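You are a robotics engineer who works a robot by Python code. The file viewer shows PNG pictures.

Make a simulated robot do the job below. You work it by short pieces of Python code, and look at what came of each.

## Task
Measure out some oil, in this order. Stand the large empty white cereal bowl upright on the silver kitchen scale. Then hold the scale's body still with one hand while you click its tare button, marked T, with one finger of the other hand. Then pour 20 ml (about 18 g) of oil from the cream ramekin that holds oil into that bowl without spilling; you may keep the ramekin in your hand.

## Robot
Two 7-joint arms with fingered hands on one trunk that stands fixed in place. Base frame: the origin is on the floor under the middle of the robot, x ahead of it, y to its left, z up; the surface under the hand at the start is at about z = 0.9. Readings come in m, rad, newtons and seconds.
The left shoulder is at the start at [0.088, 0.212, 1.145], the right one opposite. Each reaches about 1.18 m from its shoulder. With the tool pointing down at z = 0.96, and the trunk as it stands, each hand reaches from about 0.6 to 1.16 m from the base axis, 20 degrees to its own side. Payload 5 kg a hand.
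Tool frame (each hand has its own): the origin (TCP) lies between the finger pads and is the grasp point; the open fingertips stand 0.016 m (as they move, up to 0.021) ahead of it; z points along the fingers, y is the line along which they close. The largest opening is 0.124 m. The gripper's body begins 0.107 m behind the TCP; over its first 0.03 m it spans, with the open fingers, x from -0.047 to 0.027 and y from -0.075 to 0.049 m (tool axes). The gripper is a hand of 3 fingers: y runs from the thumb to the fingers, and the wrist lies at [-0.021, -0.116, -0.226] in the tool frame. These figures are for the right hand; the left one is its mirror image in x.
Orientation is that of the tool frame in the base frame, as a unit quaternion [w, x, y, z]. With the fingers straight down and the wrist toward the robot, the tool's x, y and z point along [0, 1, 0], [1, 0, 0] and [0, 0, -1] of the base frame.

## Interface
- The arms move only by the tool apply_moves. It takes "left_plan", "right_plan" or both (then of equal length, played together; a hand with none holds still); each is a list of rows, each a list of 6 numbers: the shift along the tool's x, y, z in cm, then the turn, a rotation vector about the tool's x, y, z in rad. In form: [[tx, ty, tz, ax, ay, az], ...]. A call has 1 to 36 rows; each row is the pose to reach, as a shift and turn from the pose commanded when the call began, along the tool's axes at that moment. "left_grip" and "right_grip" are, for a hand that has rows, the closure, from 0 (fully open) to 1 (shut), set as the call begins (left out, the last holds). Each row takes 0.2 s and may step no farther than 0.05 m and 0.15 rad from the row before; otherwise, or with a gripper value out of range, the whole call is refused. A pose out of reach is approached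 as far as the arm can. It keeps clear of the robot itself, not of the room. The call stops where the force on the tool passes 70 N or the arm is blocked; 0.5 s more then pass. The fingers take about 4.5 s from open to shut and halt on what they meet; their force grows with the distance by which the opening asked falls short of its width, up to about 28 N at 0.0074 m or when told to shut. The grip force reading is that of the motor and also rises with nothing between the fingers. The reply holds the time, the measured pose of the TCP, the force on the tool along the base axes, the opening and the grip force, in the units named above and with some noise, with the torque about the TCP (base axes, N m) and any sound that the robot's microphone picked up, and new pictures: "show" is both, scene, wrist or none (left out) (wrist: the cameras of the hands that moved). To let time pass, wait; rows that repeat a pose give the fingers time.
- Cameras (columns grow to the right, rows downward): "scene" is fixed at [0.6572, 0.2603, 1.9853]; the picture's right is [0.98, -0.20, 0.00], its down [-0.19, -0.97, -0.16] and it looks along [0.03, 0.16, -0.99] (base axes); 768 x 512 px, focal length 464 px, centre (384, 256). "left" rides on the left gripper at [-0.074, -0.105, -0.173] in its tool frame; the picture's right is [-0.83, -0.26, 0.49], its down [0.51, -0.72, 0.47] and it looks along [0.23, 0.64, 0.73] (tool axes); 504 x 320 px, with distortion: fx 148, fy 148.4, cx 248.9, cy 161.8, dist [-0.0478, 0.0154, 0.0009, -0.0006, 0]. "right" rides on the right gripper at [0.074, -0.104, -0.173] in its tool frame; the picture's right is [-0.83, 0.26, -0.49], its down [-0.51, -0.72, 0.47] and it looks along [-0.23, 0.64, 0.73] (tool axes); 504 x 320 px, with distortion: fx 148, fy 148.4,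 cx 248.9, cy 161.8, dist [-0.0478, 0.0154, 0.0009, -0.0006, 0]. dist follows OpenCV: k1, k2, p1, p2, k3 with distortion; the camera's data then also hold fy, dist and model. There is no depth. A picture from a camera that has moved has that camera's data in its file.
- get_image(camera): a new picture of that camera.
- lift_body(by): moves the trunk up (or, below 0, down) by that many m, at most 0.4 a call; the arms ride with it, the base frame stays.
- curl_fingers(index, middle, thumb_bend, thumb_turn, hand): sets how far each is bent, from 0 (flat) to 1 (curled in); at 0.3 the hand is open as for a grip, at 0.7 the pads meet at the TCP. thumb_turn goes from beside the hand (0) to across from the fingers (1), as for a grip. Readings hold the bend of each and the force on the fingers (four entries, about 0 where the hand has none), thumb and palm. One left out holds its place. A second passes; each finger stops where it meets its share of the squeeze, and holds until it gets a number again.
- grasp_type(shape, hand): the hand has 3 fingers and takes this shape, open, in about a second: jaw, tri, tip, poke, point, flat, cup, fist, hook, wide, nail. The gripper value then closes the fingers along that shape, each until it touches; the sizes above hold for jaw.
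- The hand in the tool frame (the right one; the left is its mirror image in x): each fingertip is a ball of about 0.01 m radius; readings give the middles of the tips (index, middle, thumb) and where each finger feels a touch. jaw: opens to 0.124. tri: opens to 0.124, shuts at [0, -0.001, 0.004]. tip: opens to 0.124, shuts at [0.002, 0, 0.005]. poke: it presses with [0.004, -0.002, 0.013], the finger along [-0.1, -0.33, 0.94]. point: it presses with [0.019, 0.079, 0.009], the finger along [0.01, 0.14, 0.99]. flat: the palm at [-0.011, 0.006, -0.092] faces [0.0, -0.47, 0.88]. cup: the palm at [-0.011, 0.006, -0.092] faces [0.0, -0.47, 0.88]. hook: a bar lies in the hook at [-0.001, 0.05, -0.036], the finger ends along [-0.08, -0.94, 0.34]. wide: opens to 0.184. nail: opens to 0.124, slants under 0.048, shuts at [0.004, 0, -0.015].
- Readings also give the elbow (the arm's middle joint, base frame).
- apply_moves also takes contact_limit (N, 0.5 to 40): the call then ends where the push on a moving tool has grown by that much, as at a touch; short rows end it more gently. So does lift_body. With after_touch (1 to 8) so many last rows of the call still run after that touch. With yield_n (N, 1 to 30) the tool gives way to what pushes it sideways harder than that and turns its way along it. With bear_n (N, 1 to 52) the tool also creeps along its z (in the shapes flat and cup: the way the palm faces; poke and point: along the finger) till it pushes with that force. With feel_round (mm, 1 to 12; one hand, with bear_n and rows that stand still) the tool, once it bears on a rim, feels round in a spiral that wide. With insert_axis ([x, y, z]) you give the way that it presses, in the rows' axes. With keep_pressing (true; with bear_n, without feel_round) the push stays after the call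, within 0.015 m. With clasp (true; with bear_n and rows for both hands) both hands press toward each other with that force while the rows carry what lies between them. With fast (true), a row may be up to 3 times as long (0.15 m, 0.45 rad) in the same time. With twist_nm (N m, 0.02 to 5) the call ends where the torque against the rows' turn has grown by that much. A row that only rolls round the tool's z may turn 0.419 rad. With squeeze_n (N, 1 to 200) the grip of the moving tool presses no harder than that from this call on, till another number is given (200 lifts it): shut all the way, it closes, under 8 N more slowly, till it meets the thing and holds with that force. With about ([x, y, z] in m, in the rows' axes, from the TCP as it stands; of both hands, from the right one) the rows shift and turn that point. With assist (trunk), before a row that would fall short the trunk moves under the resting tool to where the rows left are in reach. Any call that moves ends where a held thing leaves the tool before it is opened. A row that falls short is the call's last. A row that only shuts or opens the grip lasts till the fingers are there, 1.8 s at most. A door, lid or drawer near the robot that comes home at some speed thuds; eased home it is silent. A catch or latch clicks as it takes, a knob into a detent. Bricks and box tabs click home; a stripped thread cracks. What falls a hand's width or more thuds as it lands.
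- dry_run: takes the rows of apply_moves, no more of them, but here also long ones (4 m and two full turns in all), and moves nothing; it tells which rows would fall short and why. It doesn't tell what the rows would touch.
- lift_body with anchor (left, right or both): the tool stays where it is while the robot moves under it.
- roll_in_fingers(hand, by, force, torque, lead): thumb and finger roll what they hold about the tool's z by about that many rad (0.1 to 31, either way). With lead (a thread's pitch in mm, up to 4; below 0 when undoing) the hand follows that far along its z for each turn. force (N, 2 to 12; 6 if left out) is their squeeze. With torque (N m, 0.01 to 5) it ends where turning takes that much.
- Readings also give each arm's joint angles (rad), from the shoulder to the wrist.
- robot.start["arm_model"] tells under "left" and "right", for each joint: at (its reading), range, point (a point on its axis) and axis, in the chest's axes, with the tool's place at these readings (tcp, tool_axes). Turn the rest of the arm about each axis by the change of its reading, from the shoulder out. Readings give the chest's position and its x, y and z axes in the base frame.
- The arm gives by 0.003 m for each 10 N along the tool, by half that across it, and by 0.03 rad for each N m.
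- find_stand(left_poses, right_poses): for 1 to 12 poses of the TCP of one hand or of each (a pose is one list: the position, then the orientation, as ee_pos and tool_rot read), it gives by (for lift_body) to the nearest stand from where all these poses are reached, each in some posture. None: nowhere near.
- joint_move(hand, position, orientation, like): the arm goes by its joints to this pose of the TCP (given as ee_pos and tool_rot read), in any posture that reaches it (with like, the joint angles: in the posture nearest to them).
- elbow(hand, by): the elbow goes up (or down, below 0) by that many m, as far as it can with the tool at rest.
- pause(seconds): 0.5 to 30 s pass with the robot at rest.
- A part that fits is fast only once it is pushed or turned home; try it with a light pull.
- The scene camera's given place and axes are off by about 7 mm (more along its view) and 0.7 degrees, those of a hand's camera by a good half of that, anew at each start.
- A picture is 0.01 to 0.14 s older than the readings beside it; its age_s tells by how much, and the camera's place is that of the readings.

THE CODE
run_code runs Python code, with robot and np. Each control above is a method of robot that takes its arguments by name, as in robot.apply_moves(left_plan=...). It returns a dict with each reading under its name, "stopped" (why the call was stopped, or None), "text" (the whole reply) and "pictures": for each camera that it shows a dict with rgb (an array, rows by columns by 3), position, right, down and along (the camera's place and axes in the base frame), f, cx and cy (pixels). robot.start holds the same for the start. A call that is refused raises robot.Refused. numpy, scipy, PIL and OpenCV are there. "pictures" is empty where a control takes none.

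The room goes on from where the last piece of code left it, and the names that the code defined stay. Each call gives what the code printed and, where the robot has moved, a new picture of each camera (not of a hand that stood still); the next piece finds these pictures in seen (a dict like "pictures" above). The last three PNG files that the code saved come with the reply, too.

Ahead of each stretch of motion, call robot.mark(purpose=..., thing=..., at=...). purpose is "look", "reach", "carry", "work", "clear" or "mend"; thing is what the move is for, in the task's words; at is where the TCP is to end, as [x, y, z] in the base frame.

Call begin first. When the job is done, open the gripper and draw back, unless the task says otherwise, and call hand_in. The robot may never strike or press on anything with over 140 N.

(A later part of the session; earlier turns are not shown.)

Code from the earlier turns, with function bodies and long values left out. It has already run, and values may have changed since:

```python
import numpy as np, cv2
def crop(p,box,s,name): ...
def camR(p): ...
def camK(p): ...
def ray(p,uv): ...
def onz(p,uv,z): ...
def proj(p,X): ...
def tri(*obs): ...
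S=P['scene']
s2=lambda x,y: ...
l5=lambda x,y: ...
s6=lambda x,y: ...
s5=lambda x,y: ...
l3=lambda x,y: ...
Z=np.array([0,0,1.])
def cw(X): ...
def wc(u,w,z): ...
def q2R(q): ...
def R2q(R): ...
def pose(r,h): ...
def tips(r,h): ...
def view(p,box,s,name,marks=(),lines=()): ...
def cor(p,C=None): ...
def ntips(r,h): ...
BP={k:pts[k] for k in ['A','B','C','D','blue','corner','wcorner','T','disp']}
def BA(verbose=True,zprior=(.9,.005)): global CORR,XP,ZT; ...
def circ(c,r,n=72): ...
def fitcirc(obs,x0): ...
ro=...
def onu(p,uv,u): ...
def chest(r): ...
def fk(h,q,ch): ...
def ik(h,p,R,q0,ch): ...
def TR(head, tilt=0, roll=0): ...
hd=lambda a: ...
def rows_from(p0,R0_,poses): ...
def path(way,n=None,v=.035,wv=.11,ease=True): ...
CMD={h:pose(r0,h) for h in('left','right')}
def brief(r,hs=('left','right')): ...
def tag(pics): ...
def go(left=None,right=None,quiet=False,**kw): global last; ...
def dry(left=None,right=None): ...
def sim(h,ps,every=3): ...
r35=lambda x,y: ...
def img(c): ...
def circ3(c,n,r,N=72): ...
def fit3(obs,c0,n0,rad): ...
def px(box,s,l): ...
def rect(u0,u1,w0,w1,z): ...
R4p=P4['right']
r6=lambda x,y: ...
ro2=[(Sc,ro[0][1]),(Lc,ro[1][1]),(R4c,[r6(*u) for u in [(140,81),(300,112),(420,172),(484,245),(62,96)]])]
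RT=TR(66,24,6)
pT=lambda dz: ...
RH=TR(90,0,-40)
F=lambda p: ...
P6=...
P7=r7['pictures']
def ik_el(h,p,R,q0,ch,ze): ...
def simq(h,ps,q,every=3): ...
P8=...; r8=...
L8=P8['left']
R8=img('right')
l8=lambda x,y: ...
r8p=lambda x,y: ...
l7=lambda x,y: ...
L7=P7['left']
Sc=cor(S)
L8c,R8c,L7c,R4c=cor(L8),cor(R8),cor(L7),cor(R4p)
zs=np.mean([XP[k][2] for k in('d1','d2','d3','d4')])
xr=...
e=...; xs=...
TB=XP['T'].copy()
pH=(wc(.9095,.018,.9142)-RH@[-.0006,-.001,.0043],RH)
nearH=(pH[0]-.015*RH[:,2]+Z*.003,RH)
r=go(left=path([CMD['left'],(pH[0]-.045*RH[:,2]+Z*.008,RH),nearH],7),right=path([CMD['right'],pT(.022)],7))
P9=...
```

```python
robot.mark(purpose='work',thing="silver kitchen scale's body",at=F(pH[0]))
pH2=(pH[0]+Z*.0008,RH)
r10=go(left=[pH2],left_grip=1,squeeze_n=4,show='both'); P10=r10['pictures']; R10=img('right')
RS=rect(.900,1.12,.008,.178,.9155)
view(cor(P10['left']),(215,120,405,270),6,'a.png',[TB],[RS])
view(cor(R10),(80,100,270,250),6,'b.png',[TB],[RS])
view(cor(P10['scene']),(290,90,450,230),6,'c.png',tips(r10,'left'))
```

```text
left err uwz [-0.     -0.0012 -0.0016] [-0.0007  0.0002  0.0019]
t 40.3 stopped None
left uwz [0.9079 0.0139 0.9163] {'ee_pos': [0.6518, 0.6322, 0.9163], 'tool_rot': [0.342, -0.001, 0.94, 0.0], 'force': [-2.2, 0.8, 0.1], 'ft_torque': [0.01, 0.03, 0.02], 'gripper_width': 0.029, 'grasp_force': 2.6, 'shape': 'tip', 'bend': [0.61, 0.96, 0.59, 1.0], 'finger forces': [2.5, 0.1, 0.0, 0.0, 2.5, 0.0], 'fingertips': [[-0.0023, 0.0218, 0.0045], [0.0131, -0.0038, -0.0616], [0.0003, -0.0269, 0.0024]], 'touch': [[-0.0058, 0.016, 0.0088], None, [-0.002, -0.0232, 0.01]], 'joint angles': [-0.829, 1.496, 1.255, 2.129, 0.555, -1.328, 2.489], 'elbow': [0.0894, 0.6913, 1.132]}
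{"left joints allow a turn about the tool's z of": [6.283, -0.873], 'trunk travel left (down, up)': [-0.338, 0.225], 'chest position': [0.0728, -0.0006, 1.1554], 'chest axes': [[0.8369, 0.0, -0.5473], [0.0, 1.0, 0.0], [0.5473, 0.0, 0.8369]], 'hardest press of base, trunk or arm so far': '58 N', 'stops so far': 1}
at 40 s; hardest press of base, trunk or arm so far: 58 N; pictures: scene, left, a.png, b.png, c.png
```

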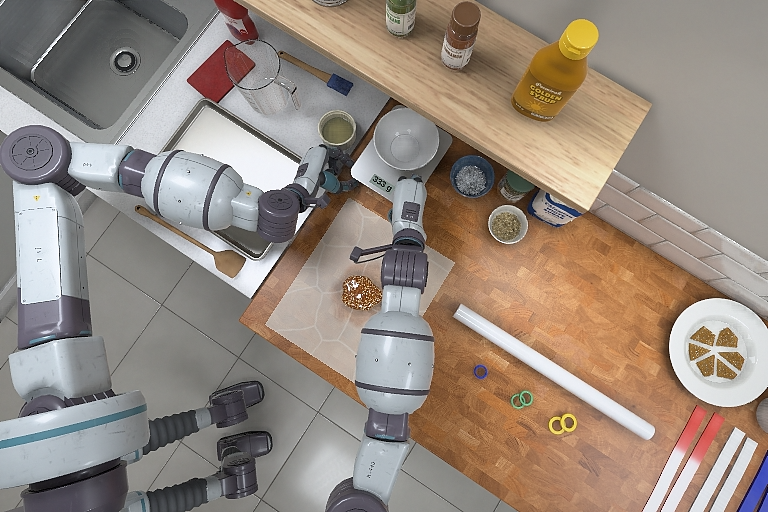

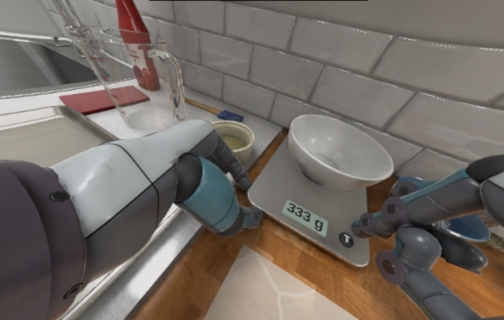

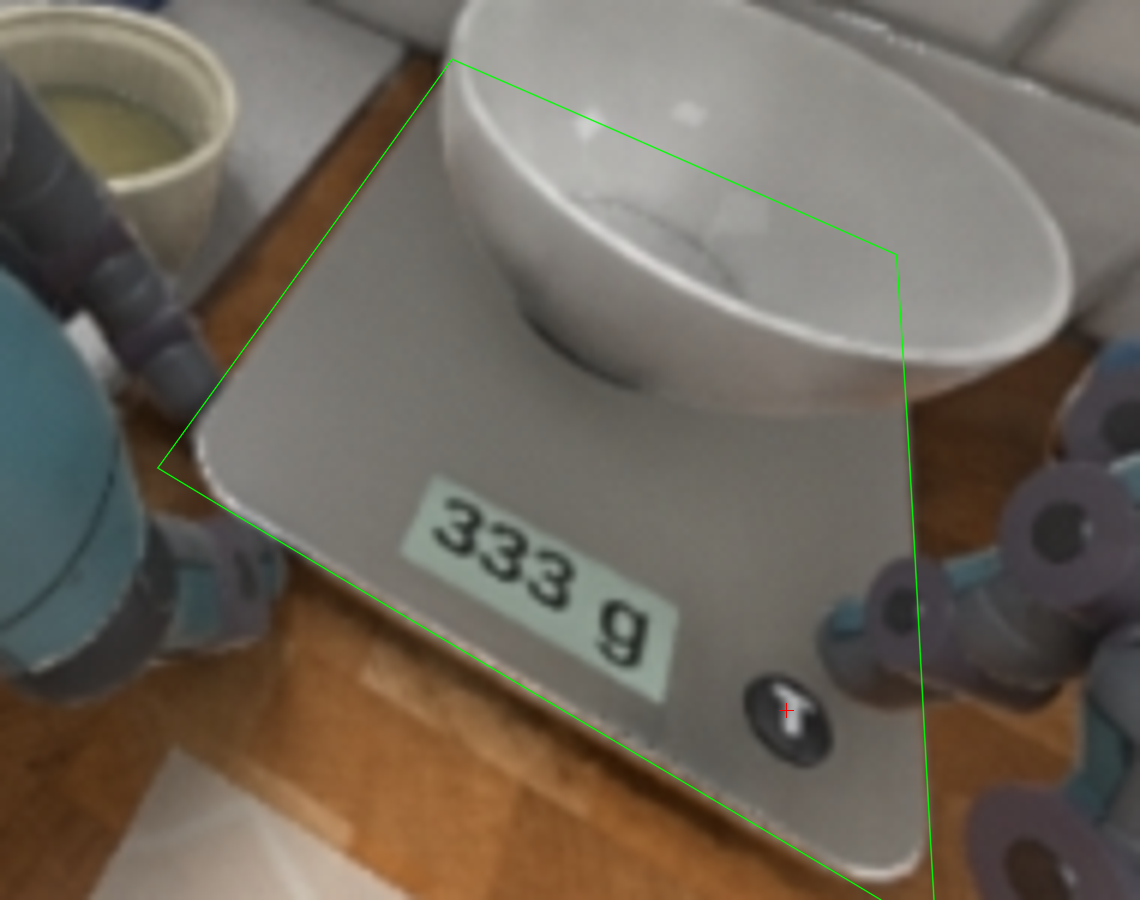

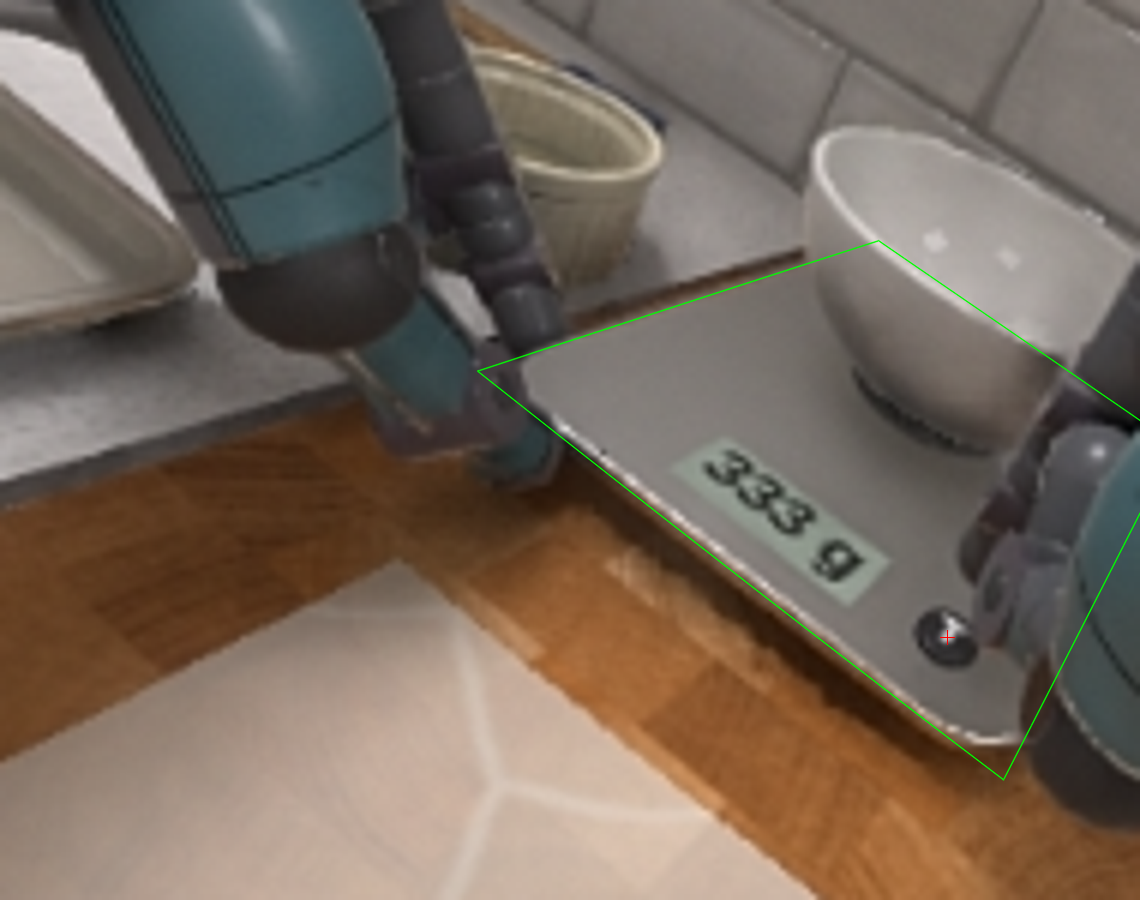

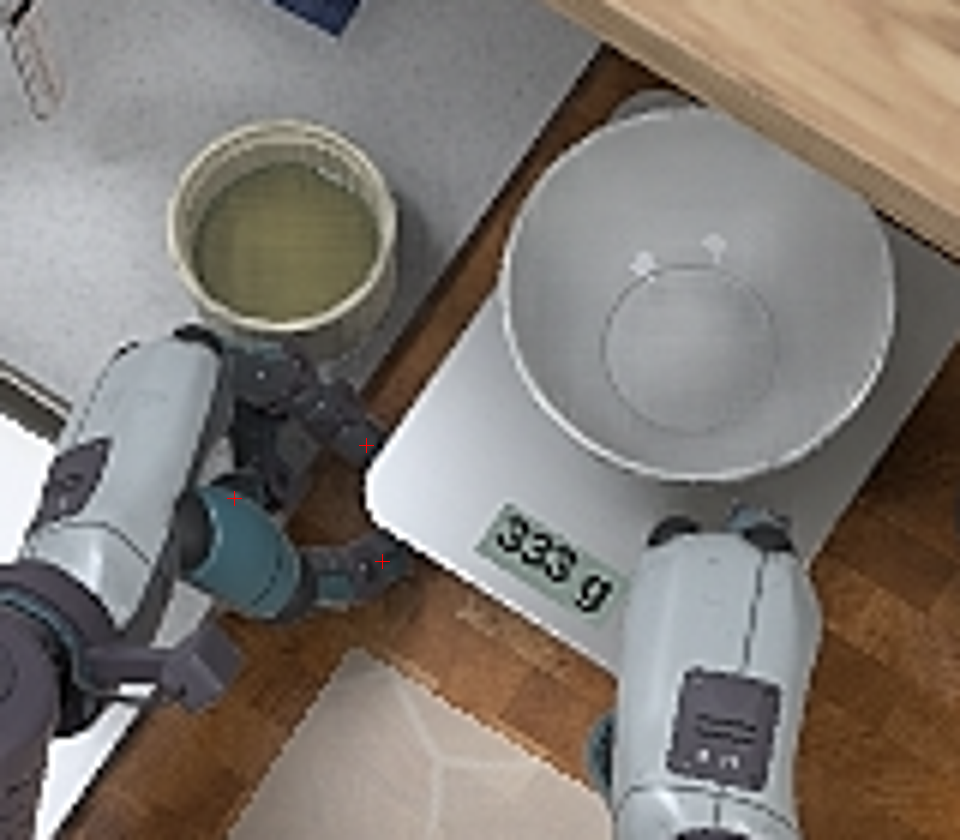

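```python
robot.mark(purpose='work',thing="scale's tare button",at=F(pT(0)[0]))
dzs=[.018,.013,.008,.005,.003,.002,.001,0,-.001,-.002,-.003,-.004,-.005,-.006]
ps=[pT(d) for d in dzs]+[pT(-.001),pT(.008),pT(.016)]
r11=go(right=ps,contact_limit=5,after_touch=3,show='both'); brief(r11,['left']); P11=r11['pictures']; L11=img('left')
view(cor(L11),(215,120,405,270),5,'a.png',[],[RS])
view(cor(P11['right']),(80,100,270,250),5,'b.png',[],[RS])
```

```text
right err uwz [ 0.0007 -0.002   0.0026] [-0.0032  0.0015 -0.0024]
t 44.2 stopped None
right uwz [0.9249 0.152  0.9483] {'ee_pos': [0.7615, 0.5465, 0.9483], 'tool_rot': [-0.007, 0.215, 0.953, 0.212], 'force': [-1.3, -0.1, 0.2], 'ft_torque': [0.04, 0.02, -0.01], 'gripper_width': 0.0001, 'grasp_force': 0.0, 'shape': 'poke', 'bend': [0.71, 0.93, 1.0, 1.0], 'finger forces': [0.0, 0.1, 0.0, 0.1, 0.0, 0.0], 'fingertips': [[0.0046, 0.0012, 0.0041], [-0.0126, -0.0039, -0.0561], [0.0089, -0.0055, -0.0494]], 'joint angles': [2.089, -0.253, -1.576, 0.993, 1.443, -0.483, 0.204], 'elbow': [0.5412, -0.0594, 1.1193]}
{"right joints allow a turn about the tool's z of": [0.0, 0.0], 'a touch in row 12; it went on from row 15': '', 'trunk travel left (down, up)': [-0.337, 0.226], 'chest position': [0.0728, -0.0006, 1.1554], 'chest axes': [[0.8369, 0.0, -0.5473], [0.0, 1.0, 0.0], [0.5473, 0.0, 0.8369]], 'heard': 'click', 'hardest press of base, trunk or arm so far': '58 N', 'stops so far': 1}
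t 44.2 stopped None
left uwz [0.9064 0.0124 0.9162] {'ee_pos': [0.6497, 0.6321, 0.9162], 'tool_rot': [0.342, -0.001, 0.94, 0.001], 'force': [-2.7, 0.8, 1.2], 'ft_torque': [-0.02, 0.0, 0.01], 'gripper_width': 0.0279, 'grasp_force': 3.7, 'shape': 'tip', 'bend': [0.62, 0.98, 0.6, 1.0], 'finger forces': [3.1, 0.0, 0.0, 0.0, 2.6, 0.0], 'fingertips': [[-0.0027, 0.0215, 0.0045], [0.0128, -0.0045, -0.0673], [-0.0005, -0.0259, 0.0029]], 'touch': [[-0.0062, 0.0153, 0.0077], None, [-0.0047, -0.0196, 0.0068]], 'joint angles': [-0.829, 1.494, 1.253, 2.131, 0.555, -1.328, 2.487], 'elbow': [0.0877, 0.6934, 1.1325]}
{"right joints allow a turn about the tool's z of": [0.0, 0.0], 'a touch in row 12; it went on from row 15': '', 'trunk travel left (down, up)': [-0.337, 0.226], 'chest position': [0.0728, -0.0006, 1.1554], 'chest axes': [[0.8369, 0.0, -0.5473], [0.0, 1.0, 0.0], [0.5473, 0.0, 0.8369]], 'heard': 'click', 'hardest press of base, trunk or arm so far': '58 N', 'stops so far': 1}
at 44 s; hardest press of base, trunk or arm so far: 58 N; pictures: scene, a.png, b.png
```

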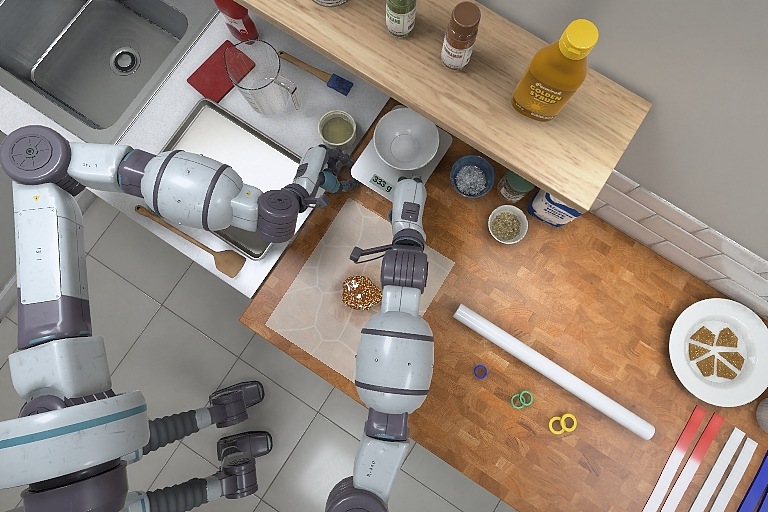

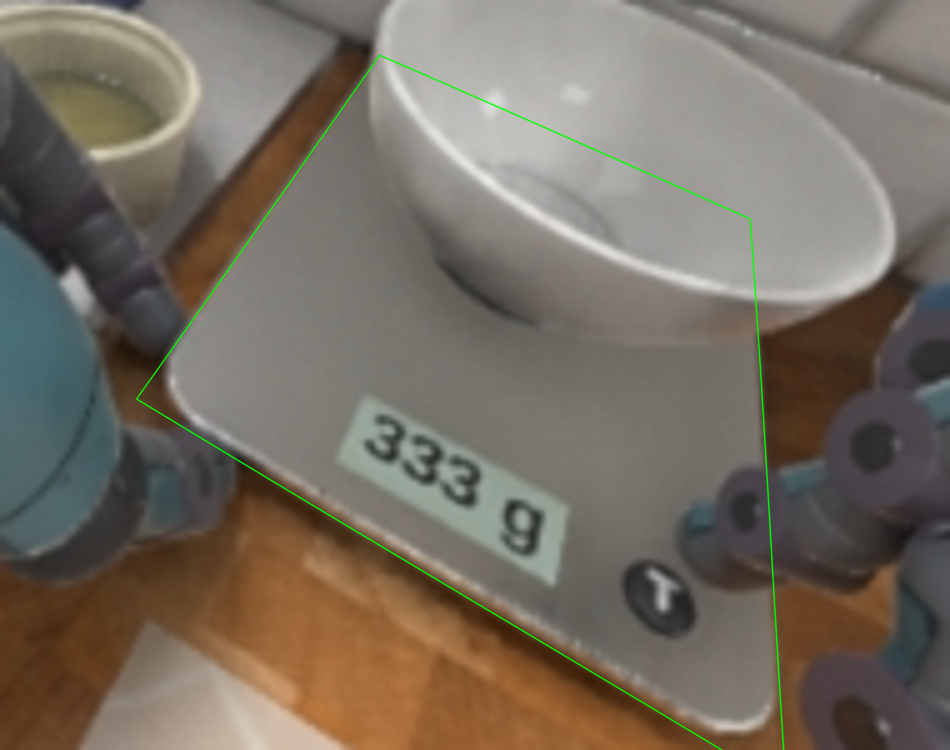

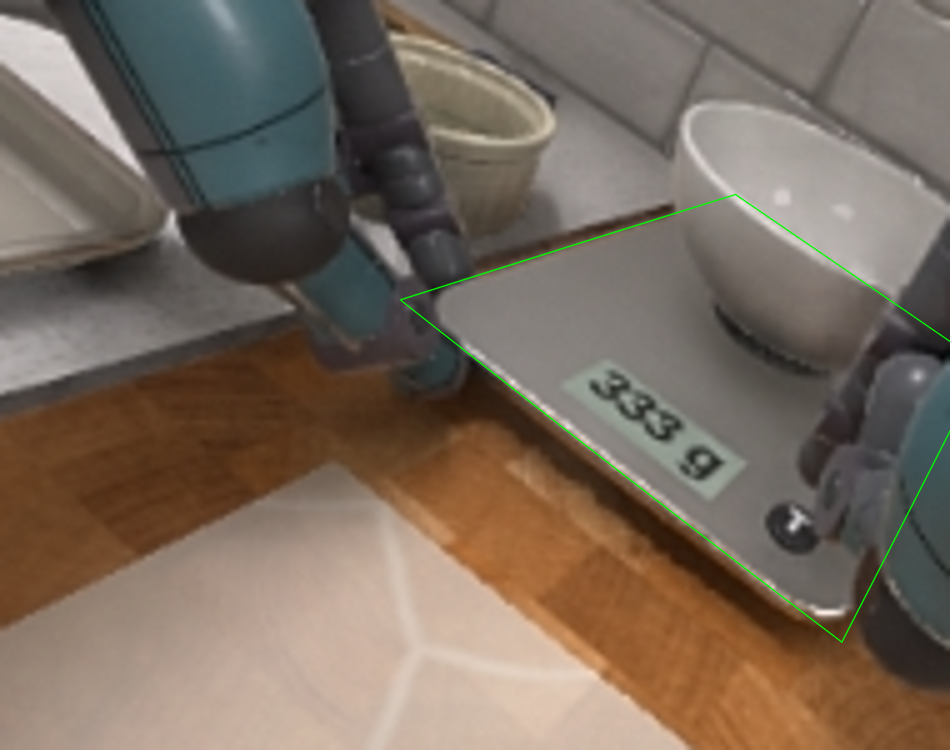

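```python
r=robot.pause(seconds=1.2); last=r; brief(r,['left']); L12=img('left')
view(cor(L12),(215,120,405,270),5,'a.png',[],[RS])
```

```text
t 45.4 stopped None
left uwz [0.9064 0.0124 0.9166] {'ee_pos': [0.6497, 0.6322, 0.9166], 'tool_rot': [0.342, 0.0, 0.94, 0.002], 'force': [-2.7, 1.2, 0.3], 'mean force': [-3.12, 0.62, 0.06], 'ft_torque': [-0.03, 0.01, -0.01], 'gripper_width': 0.026, 'grasp_force': 3.9, 'shape': 'tip', 'bend': [0.62, 0.98, 0.61, 1.0], 'finger forces': [3.0, 0.0, 0.0, 0.0, 2.9, 0.1], 'fingertips': [[-0.0018, 0.02, 0.005], [0.0128, -0.0045, -0.0673], [0.0002, -0.027, 0.004]], 'touch': [[-0.0059, 0.0154, 0.0097], None, [-0.0049, -0.0195, 0.0083]], 'joint angles': [-0.829, 1.494, 1.253, 2.131, 0.555, -1.328, 2.487], 'elbow': [0.0877, 0.6934, 1.1325]}
{'trunk travel left (down, up)': [-0.337, 0.226], 'chest position': [0.0727, -0.0005, 1.1554], 'chest axes': [[0.837, 0.0, -0.5472], [0.0, 1.0, -0.0001], [0.5472, 0.0001, 0.837]], 'hardest press of base, trunk or arm so far': '58 N', 'stops so far': 1}
at 45 s; hardest press of base, trunk or arm so far: 58 N; pictures: scene, a.png
```

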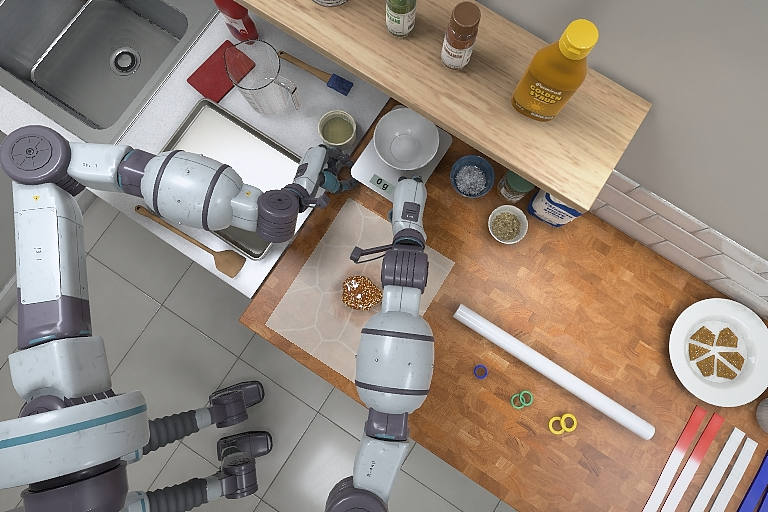

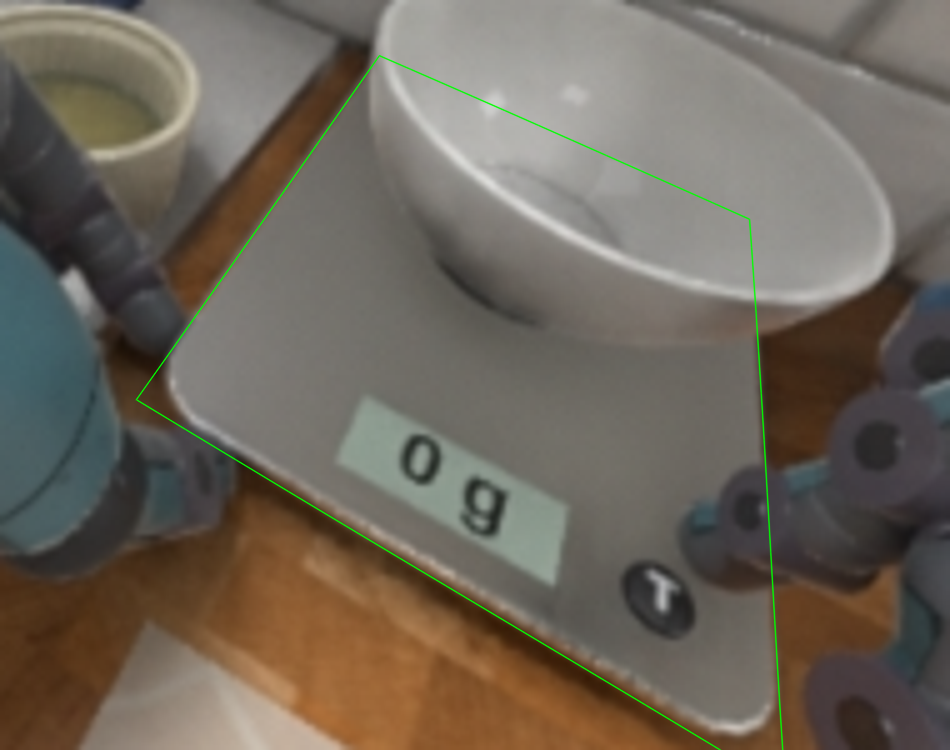

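```python
print('wall',cw(onz(L8c,l8(480,140),.9)),cw(onz(cor(P9['left']),(215+405/6,120+45/6),.9)),'brush',cw(onz(L8c,l8(222,156),.902)))
print('shelf',[cw(onz(Sc,(200+x/7,10+y/7),1.30)) for x,y in[(800,272),(1200,520)]])
CMD['right']=pose(last,'right')
RC=np.array([xr[0],xr[1],.923]); BW=np.array([xs[0],xs[1],0])
def plan(H,rho0,tau):
    Rg=TR(H,tau,rho0); pg=np.array([xr[0],xr[1],.927])-Rg@[.0018,0,.0035]; ct=Rg.T@(RC-pg); d=hd(H-90)
    def at(c,th): R=TR(H,tau,rho0+th); return (c-R@ct,R)
    return (pg,Rg),at,d
def simc(ps,q,every):
    ch=chest(last);m=9
    for i,(p,R) in enumerate(ps):
        q,e1,e2=ik('left',p,R,q,ch); J=cw(fk('left',q,ch)[2]); c=np.hypot(max(.952-J[5,0],0),max(1.30-J[5,2],0)); m=min(m,c)
        if (i+1)%every==0 or i==len(ps)-1: print('  ',i,q.round(2),round(e1,4),'elbow',J[3].round(3),'wrist',J[5].round(3),'shelf min',round(m,3))
    return q
for H,rho0,tau in [(60,0,6),(70,-5,6),(65,-8,6)]:
    g,at,d=plan(H,rho0,tau); print(H,rho0,tau)
    q=simc(path([CMD['left'],(pH[0]+wc(-.012,-.012,.05),RH),(g[0]+Z*.06,g[1]),g],16),np.array(last['left_joint angles']),20)
    cP=BW-.035*d+Z*1.014
    q=simc(path([g,at(RC+Z*.075,0),at(BW-.118*d+Z*1.018,0),at(cP,30),at(cP,45),at(cP,58)],24),q,6)
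```

```text
wall [ 1.1443 -0.0169  0.9   ] [ 1.1433 -0.0144  0.9   ] brush [ 1.0718 -0.1085  0.902 ]
shelf [array([ 0.9543, -0.0548,  1.3   ]), array([0.9534, 0.0563, 1.3   ])]
60 0 6
   15 [-0.79  1.55  1.37  1.81  0.84 -1.37  1.35] 0.0 elbow [ 0.57  -0.406  1.142] wrist [ 0.836 -0.052  1.143] shelf min 0.152
   5 [-0.72  1.56  1.45  1.8   0.89 -1.48  1.25] 0.0 elbow [ 0.574 -0.402  1.149] wrist [ 0.836 -0.052  1.218] shelf min 0.142
   11 [-0.72  1.93  1.4   1.53  0.86 -1.7   1.15] 0.0 elbow [ 0.659 -0.256  1.192] wrist [0.892 0.119 1.231] shelf min 0.091
   17 [-0.74  2.17  1.25  1.3   0.78 -1.89  0.9 ] 0.0 elbow [ 0.684 -0.145  1.208] wrist [0.921 0.229 1.185] shelf min 0.091
   23 [-0.76  2.26  1.16  1.21  0.73 -1.95  0.76] 0.0 elbow [ 0.688 -0.102  1.207] wrist [0.93  0.264 1.147] shelf min 0.091
70 -5 6
   15 [-0.79  1.56  1.36  1.82  0.82 -1.43  1.55] 0.0 elbow [ 0.573 -0.403  1.143] wrist [ 0.833 -0.045  1.14 ] shelf min 0.156
   5 [-0.71  1.57  1.44  1.81  0.87 -1.54  1.45] 0.0 elbow [ 0.576 -0.399  1.15 ] wrist [ 0.833 -0.045  1.216] shelf min 0.146
   11 [-0.72  1.94  1.4   1.53  0.89 -1.77  1.35] 0.0 elbow [ 0.66  -0.253  1.193] wrist [0.888 0.124 1.235] shelf min 0.092
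   17 [-0.74  2.2   1.26  1.22  0.85 -1.95  1.04] 0.0 elbow [ 0.686 -0.131  1.211] wrist [0.94  0.232 1.196] shelf min 0.084
   23 [-0.76  2.31  1.17  1.09  0.83 -2.01  0.87] 0.0 elbow [ 0.688 -0.082  1.21 ] wrist [0.956 0.268 1.162] shelf min 0.084
65 -8 6
   15 [-0.79  1.51  1.37  1.84  0.83 -1.32  1.5 ] 0.0 elbow [ 0.558 -0.419  1.139] wrist [ 0.828 -0.068  1.138] shelf min 0.161
   5 [-0.72  1.52  1.45  1.83  0.89 -1.44  1.4 ] 0.0 elbow [ 0.562 -0.415  1.144] wrist [ 0.828 -0.068  1.213] shelf min 0.152
   11 [-0.72  1.89  1.41  1.57  0.89 -1.68  1.3 ] 0.0 elbow [ 0.653 -0.272  1.188] wrist [0.883 0.103 1.236] shelf min 0.094
   17 [-0.73  2.15  1.28  1.3   0.83 -1.89  1.03] 0.0 elbow [ 0.683 -0.156  1.209] wrist [0.925 0.215 1.202] shelf min 0.087
   23 [-0.75  2.25  1.2   1.19  0.8  -1.96  0.88] 0.0 elbow [ 0.687 -0.109  1.211] wrist [0.939 0.253 1.17 ] shelf min 0.087
at 45 s; hardest press of base, trunk or arm so far: 58 N; pictures: none, as the robot has not moved
```

```python
g,at,d=plan(58,-8,7); preG=(g[0]+Z*.05,g[1])
park=(wc(.80,.40,1.03),TR(68,24,4))
psL=path([CMD['left'],(pH[0]+wc(-.008,-.008,.02),RH),(pH[0]+wc(-.004,-.016,.055),TR(86,1,-36)),(wc(.945,-.045,.99),TR(70,5,-20)),preG],17)
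psR=path([CMD['right'],(CMD['right'][0]+wc(-.03,.02,.04),RT),park],17)
sim('right',psR,20); dry(left=psL,right=psR)
robot.mark(purpose='reach',thing='cream ramekin that holds oil',at=F(g[0]))
r13=go(left=psL,right=psR,left_grip=0,squeeze_n=200)
if not r13['stopped']:
    r13=robot.grasp_type(shape='jaw',hand='left'); last=r13; brief(r13,['left'])
    L13,R13,S13=img('left'),img('right'),img('scene')
    view(cor(L13),(200,100,440,280),5,'a.png',tips(r13,'left')-Z*.05,[circ(xr[:3],xr[3])])
    view(cor(R13),(0,0,260,220),4,'b.png',tips(r13,'left'),[circ(xr[:3],xr[3])])
```

```text
0 [ 2.09 -0.25 -1.58  1.    1.44 -0.48  0.21] 0.0 elbow [0.343 0.426 1.119] wrist [0.753 0.259 1.107]
16 [ 2.11  0.22 -1.41  1.3   1.71 -0.66 -0.17] 0.0 elbow [0.201 0.597 1.131] wrist [0.631 0.507 1.187]
every row is in reach
left fingertips at the last pose, as now bent (base frame): [[0.654, 0.754, 0.977], [0.616, 0.739, 1.043], [0.628, 0.716, 0.972]]
right fingertips at the last pose, as now bent (base frame): [[0.845, 0.287, 1.029], [0.854, 0.252, 1.08], [0.835, 0.261, 1.076]]
left err uwz [-0.0007 -0.0005 -0.0022] [-0.0021  0.0021 -0.0016]
right err uwz [-0.0018  0.0011  0.0023] [-0.0054 -0.001   0.0012]
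t 49.2 stopped None
left uwz [ 0.9745 -0.068   0.9785] {'ee_pos': [0.641, 0.7372, 0.9785], 'tool_rot': [0.083, 0.271, 0.958, 0.038], 'force': [0.6, 0.3, -0.6], 'ft_torque': [-0.01, -0.02, -0.01], 'gripper_width': 0.1195, 'grasp_force': 0.0, 'shape': 'tip', 'bend': [0.3, 0.93, 0.1, 0.97], 'finger forces': [0.0, 0.0, 0.0, 0.0, 0.0, 0.0], 'fingertips': [[0.0001, 0.0706, 0.0027], [0.0132, -0.005, -0.0574], [0.0002, -0.0717, 0.0019]], 'joint angles': [-0.7, 1.485, 1.384, 1.841, 0.892, -1.302, 1.314], 'elbow': [0.0825, 0.6887, 1.1386]}
right uwz [0.7982 0.4011 1.0323] {'ee_pos': [0.848, 0.2808, 1.0323], 'tool_rot': [0.007, 0.193, 0.959, 0.208], 'force': [0.1, -0.8, -0.1], 'ft_torque': [0.01, 0.04, 0.04], 'gripper_width': 0.0001, 'grasp_force': 0.1, 'shape': 'poke', 'bend': [0.71, 0.93, 1.0, 1.0], 'finger forces': [0.0, 0.0, 0.0, 0.0, 0.0, 0.1], 'fingertips': [[0.0046, 0.0012, 0.0041], [-0.0126, -0.0039, -0.0561], [0.0089, -0.0055, -0.0494]], 'joint angles': [2.117, 0.218, -1.419, 1.295, 1.724, -0.656, -0.178], 'elbow': [0.5621, -0.279, 1.1347]}
{"left joints allow a turn about the tool's z of": [3.84, -1.92], "right joints allow a turn about the tool's z of": [2.967, -1.222], 'trunk travel left (down, up)': [-0.337, 0.226], 'chest position': [0.0729, -0.0005, 1.155], 'chest axes': [[0.8367, -0.0001, -0.5477], [0.0001, 1.0, -0.0001], [0.5477, 0.0001, 0.8367]], 'hardest press of base, trunk or arm so far': '58 N', 'stops so far': 1}
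t 50.1 stopped None
left uwz [ 0.9746 -0.0678  0.9785] {'ee_pos': [0.6412, 0.7371, 0.9785], 'tool_rot': [0.084, 0.271, 0.958, 0.038], 'force': [0.0, 0.3, 0.0], 'ft_torque': [-0.03, 0.03, -0.01], 'gripper_width': 0.1146, 'grasp_force': 0.0, 'shape': 'jaw', 'bend': [0.31, 0.34, 0.33, 0.98], 'finger forces': [0.0, 0.0, 0.0, 0.0, 0.0, 0.1], 'fingertips': [[-0.0093, 0.0719, 0.0025], [0.016, 0.0656, 0.0058], [0.0, -0.0708, 0.0035]], 'joint angles': [-0.7, 1.485, 1.384, 1.841, 0.892, -1.302, 1.314], 'elbow': [0.0825, 0.6887, 1.1386]}
{'trunk travel left (down, up)': [-0.337, 0.226], 'chest position': [0.0731, -0.0006, 1.155], 'chest axes': [[0.8366, 0.0, -0.5478], [0.0, 1.0, 0.0], [0.5478, 0.0, 0.8366]], 'hardest press of base, trunk or arm so far': '58 N', 'stops so far': 1}
at 50 s; hardest press of base, trunk or arm so far: 58 N; pictures: scene, right, left, a.png, b.png
```

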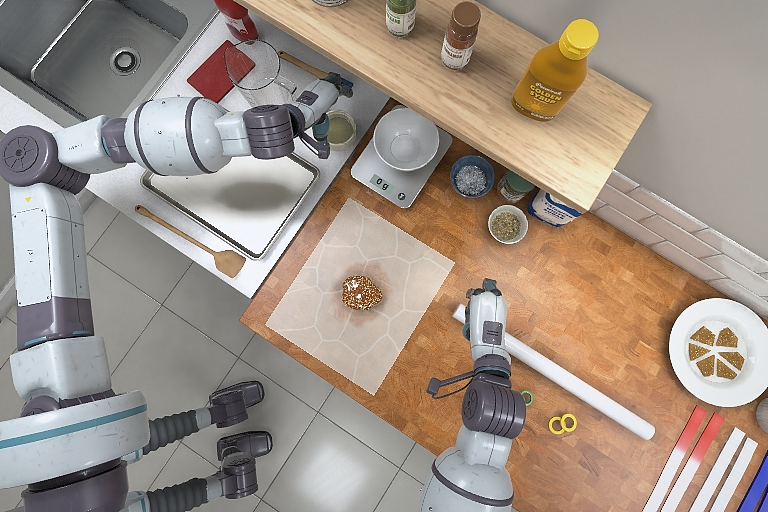

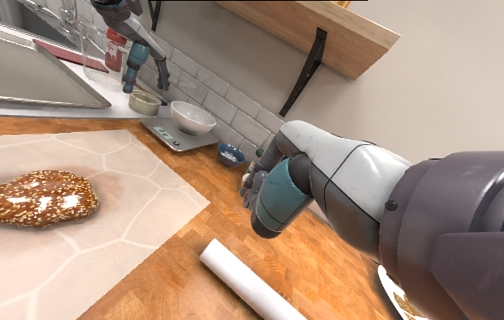

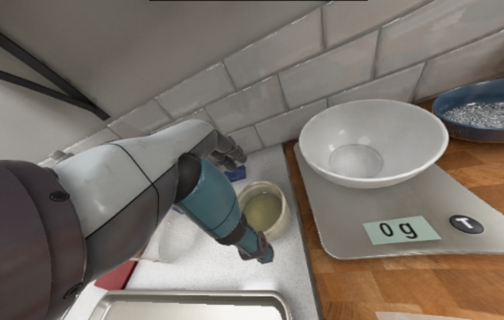

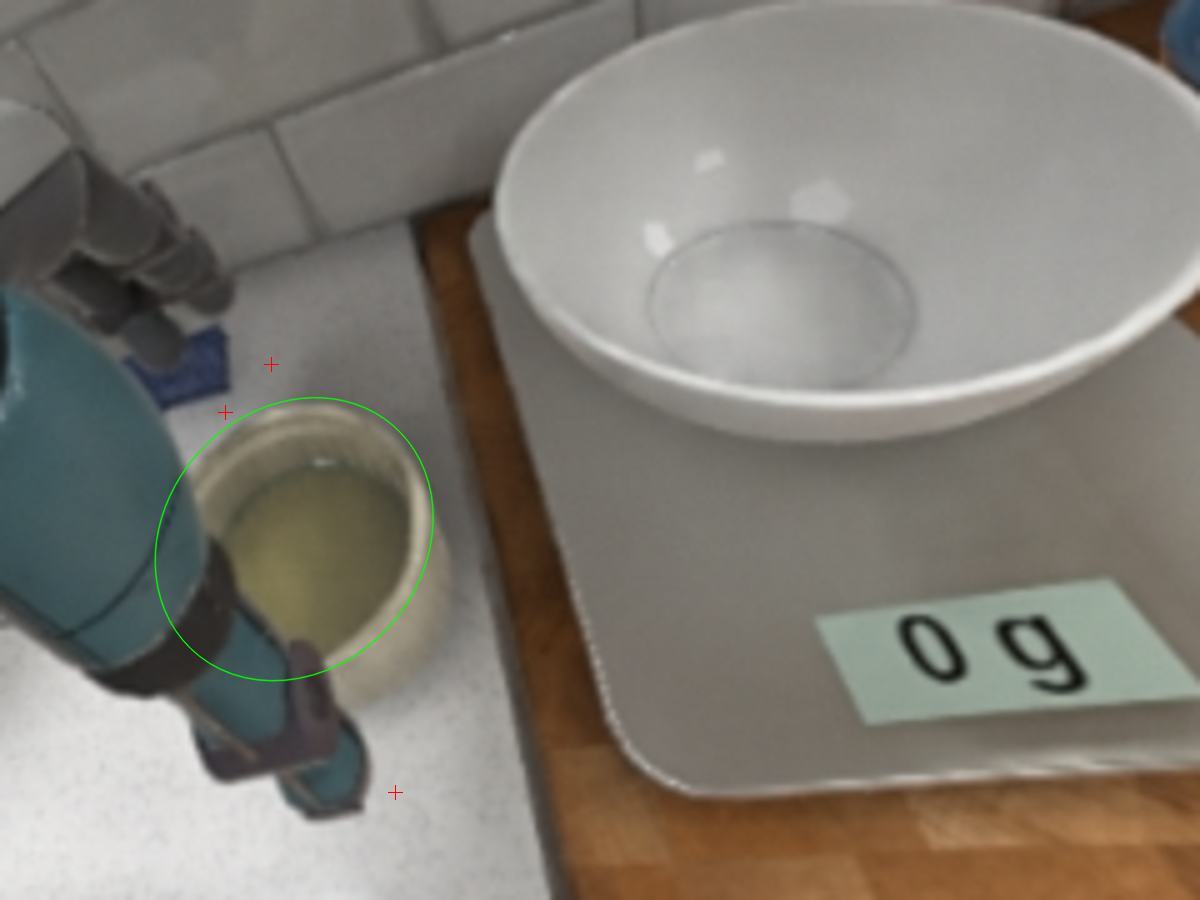

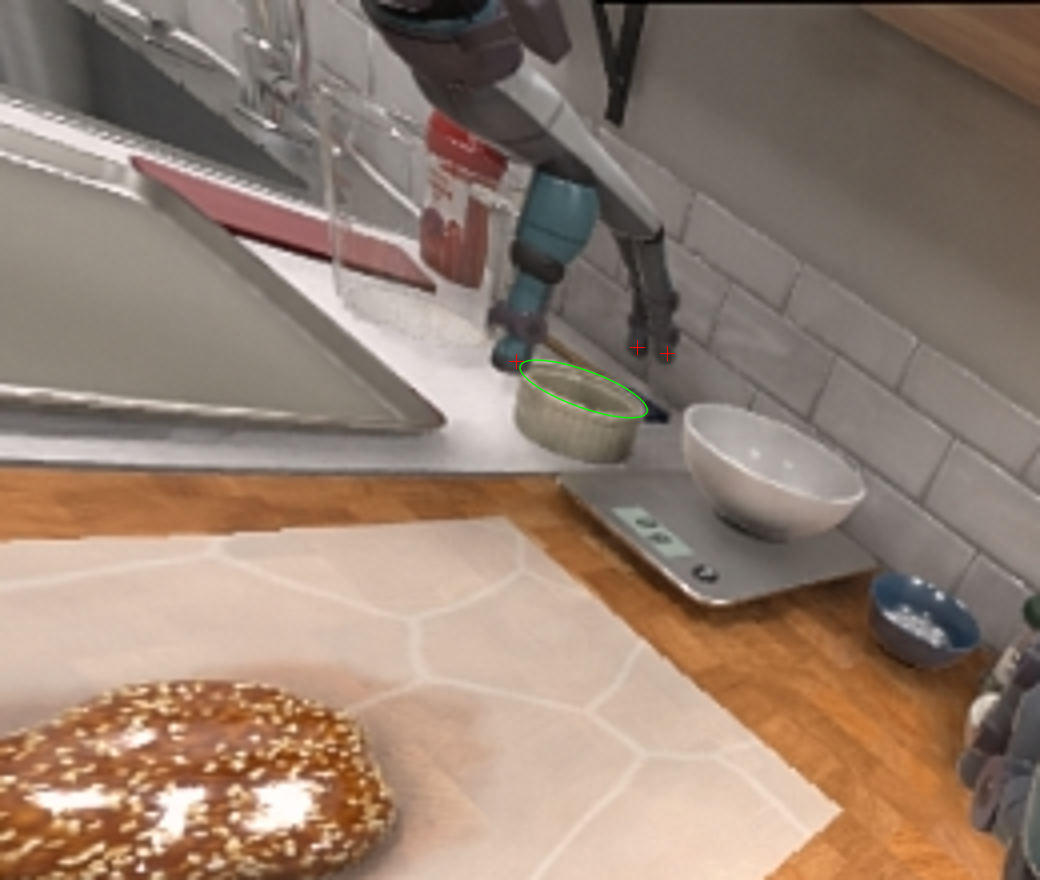

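```python
g2=(g[0]+Z*.0015,g[1])
robot.mark(purpose='reach',thing='cream ramekin that holds oil',at=F(g2[0]))
r=go(left=path([CMD['left'],g2],8),left_grip=.09,contact_limit=3)
if not r['stopped']:
    r14=go(left=[g2],left_grip=1,squeeze_n=14,show='both'); L14=r14['pictures']['left']; R14=img('right')
    view(cor(L14),(200,130,330,260),7,'a.png',tips(r14,'left'),[circ(xr[:3],xr[3])])
    view(cor(R14),(100,60,200,140),10,'b.png',tips(r14,'left'),[circ(xr[:3],xr[3])])
```

```text
left err uwz [-0.0016 -0.001  -0.0021] [-0.0021  0.0021 -0.0016]
t 52.7 stopped None
left uwz [ 0.9736 -0.0685  0.9301] {'ee_pos': [0.64, 0.7369, 0.9301], 'tool_rot': [0.083, 0.271, 0.958, 0.038], 'force': [0.2, 0.8, 0.6], 'ft_torque': [-0.03, 0.01, 0.0], 'gripper_width': 0.1145, 'grasp_force': 0.0, 'shape': 'jaw', 'bend': [0.33, 0.33, 0.33, 0.98], 'finger forces': [0.0, 0.0, 0.1, 0.1, 0.0, 0.0], 'fingertips': [[-0.009, 0.0662, 0.0048], [0.0159, 0.0665, 0.0051], [0.0005, -0.0682, 0.0044]], 'joint angles': [-0.726, 1.48, 1.307, 1.847, 0.845, -1.225, 1.381], 'elbow': [0.0835, 0.6919, 1.1363]}
{"left joints allow a turn about the tool's z of": [3.84, -1.92], 'trunk travel left (down, up)': [-0.337, 0.226], 'chest position': [0.0732, -0.0006, 1.155], 'chest axes': [[0.8366, 0.0, -0.5479], [0.0, 1.0, 0.0], [0.5479, 0.0, 0.8366]], 'hardest press of base, trunk or arm so far': '58 N', 'stops so far': 1}
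left err uwz [-0.0017 -0.001  -0.0022] [-0.0085  0.0017 -0.0002]
t 54.8 stopped None
left uwz [ 0.9735 -0.0684  0.93  ] {'ee_pos': [0.64, 0.7368, 0.93], 'tool_rot': [0.084, 0.27, 0.958, 0.035], 'force': [0.3, 0.5, -1.7], 'mean force': [0.11, 0.06, -0.01], 'ft_torque': [-0.02, 0.0, 0.0], 'gripper_width': 0.0807, 'grasp_force': 14.2, 'shape': 'jaw', 'bend': [0.45, 0.46, 0.43, 0.99], 'finger forces': [9.0, 3.9, 0.0, 0.0, 12.1, 0.1], 'fingertips': [[-0.0098, 0.0489, 0.005], [0.0164, 0.047, 0.0052], [-0.0002, -0.0533, 0.0042]], 'touch': [[-0.0063, 0.0422, 0.0045], [0.0134, 0.0404, 0.0042], [-0.0008, -0.045, 0.0051]], 'joint angles': [-0.726, 1.48, 1.307, 1.847, 0.846, -1.223, 1.381], 'elbow': [0.0835, 0.6919, 1.1363]}
{"left joints allow a turn about the tool's z of": [3.84, -1.92], 'trunk travel left (down, up)': [-0.337, 0.226], 'chest position': [0.0731, -0.0006, 1.155], 'chest axes': [[0.8366, 0.0, -0.5478], [0.0, 1.0, 0.0], [0.5478, 0.0, 0.8366]], 'hardest press of base, trunk or arm so far': '58 N', 'stops so far': 1}
at 55 s; hardest press of base, trunk or arm so far: 58 N; pictures: scene, left, a.png, b.png
```

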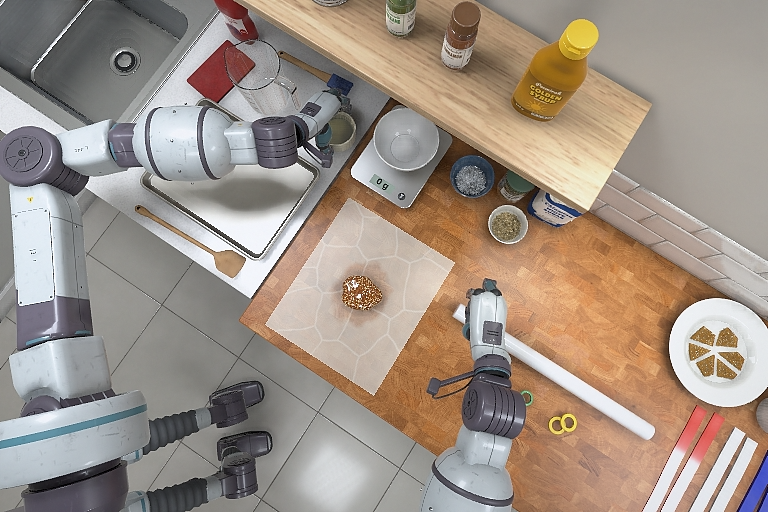

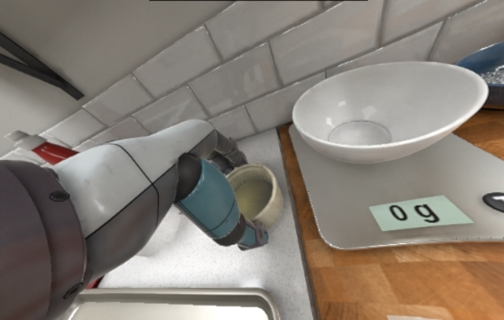

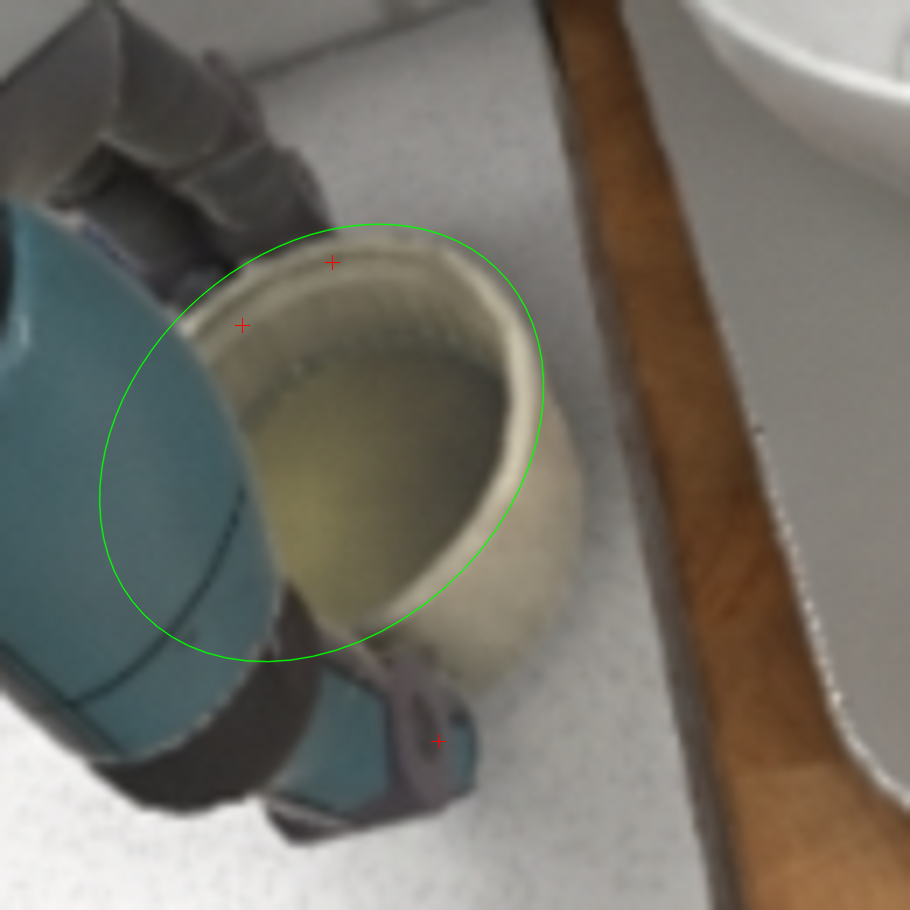

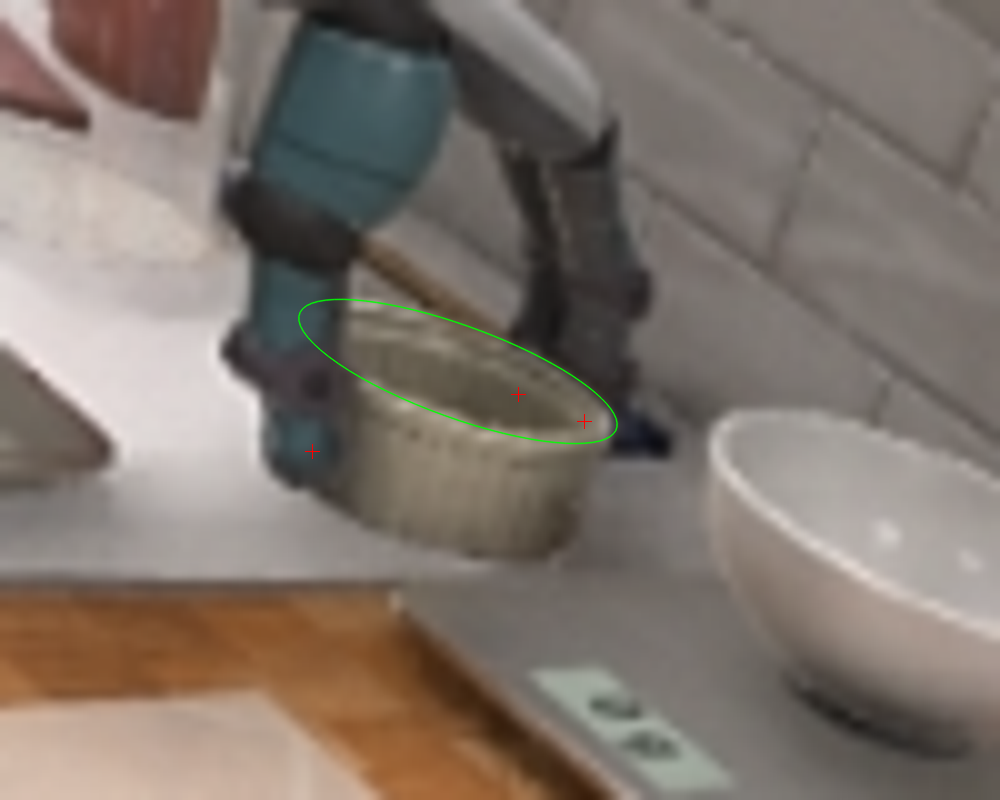

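```python
pg,Rg=pose(r14,'left'); RCg=RC-.001*hd(58); ct=Rg.T@(RCg-pg); nt=Rg.T@Z
def at(c,th): R=TR(58,7,-8+th); return (c-R@ct,R)
def ramlines(r):
    p,R=pose(r,'left'); c=p+R@ct; n=R@nt; return [circ3(c+.0225*n,n,.044),circ3(c-.0225*n,n,.042),circ(xs[:3],xs[3])]
cP=BW-.034*d+Z*1.016
robot.mark(purpose='carry',thing='cream ramekin that holds oil',at=F(at(cP,28)[0]))
way=[CMD['left'],at(RC+Z*.06,0),at(RC+Z*.09+.015*d,0),at(BW-.128*d+Z*1.021,0)]
r15=go(left=path(way,12),show='both'); L15=r15['pictures']['left']; R15=img('right')
view(cor(L15),(200,130,330,260),7,'a.png',[],ramlines(r15))
view(cor(R15),(110,0,260,140),7,'b.png',[],ramlines(r15))
```

```text
left err uwz [ 0.0006 -0.0006 -0.0024] [-0.0061  0.0033  0.0006]
t 57.5 stopped None
left uwz [ 0.9989 -0.0331  1.0256] {'ee_pos': [0.6829, 0.7297, 1.0256], 'tool_rot': [0.083, 0.27, 0.959, 0.036], 'force': [0.6, 0.4, -2.5], 'ft_torque': [-0.01, 0.01, 0.04], 'gripper_width': 0.0806, 'grasp_force': 14.3, 'shape': 'jaw', 'bend': [0.45, 0.46, 0.43, 0.99], 'finger forces': [9.3, 4.3, 0.1, 0.0, 13.0, 0.1], 'fingertips': [[-0.0077, 0.0488, 0.0043], [0.0146, 0.0473, 0.0043], [-0.0002, -0.0533, 0.0042]], 'touch': [[-0.0074, 0.0415, 0.0045], [0.0124, 0.0398, 0.0045], [-0.0007, -0.0466, 0.0045]], 'joint angles': [-0.672, 1.59, 1.428, 1.754, 0.932, -1.363, 1.285], 'elbow': [0.1302, 0.6898, 1.1551]}
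{"left joints allow a turn about the tool's z of": [3.665, -2.094], 'trunk travel left (down, up)': [-0.337, 0.226], 'chest position': [0.0731, -0.0004, 1.1557], 'chest axes': [[0.8369, 0.0, -0.5473], [-0.0001, 1.0, -0.0002], [0.5473, 0.0002, 0.8369]], 'hardest press of base, trunk or arm so far': '58 N', 'stops so far': 1}
at 58 s; hardest press of base, trunk or arm so far: 58 N; pictures: scene, left, a.png, b.png
```

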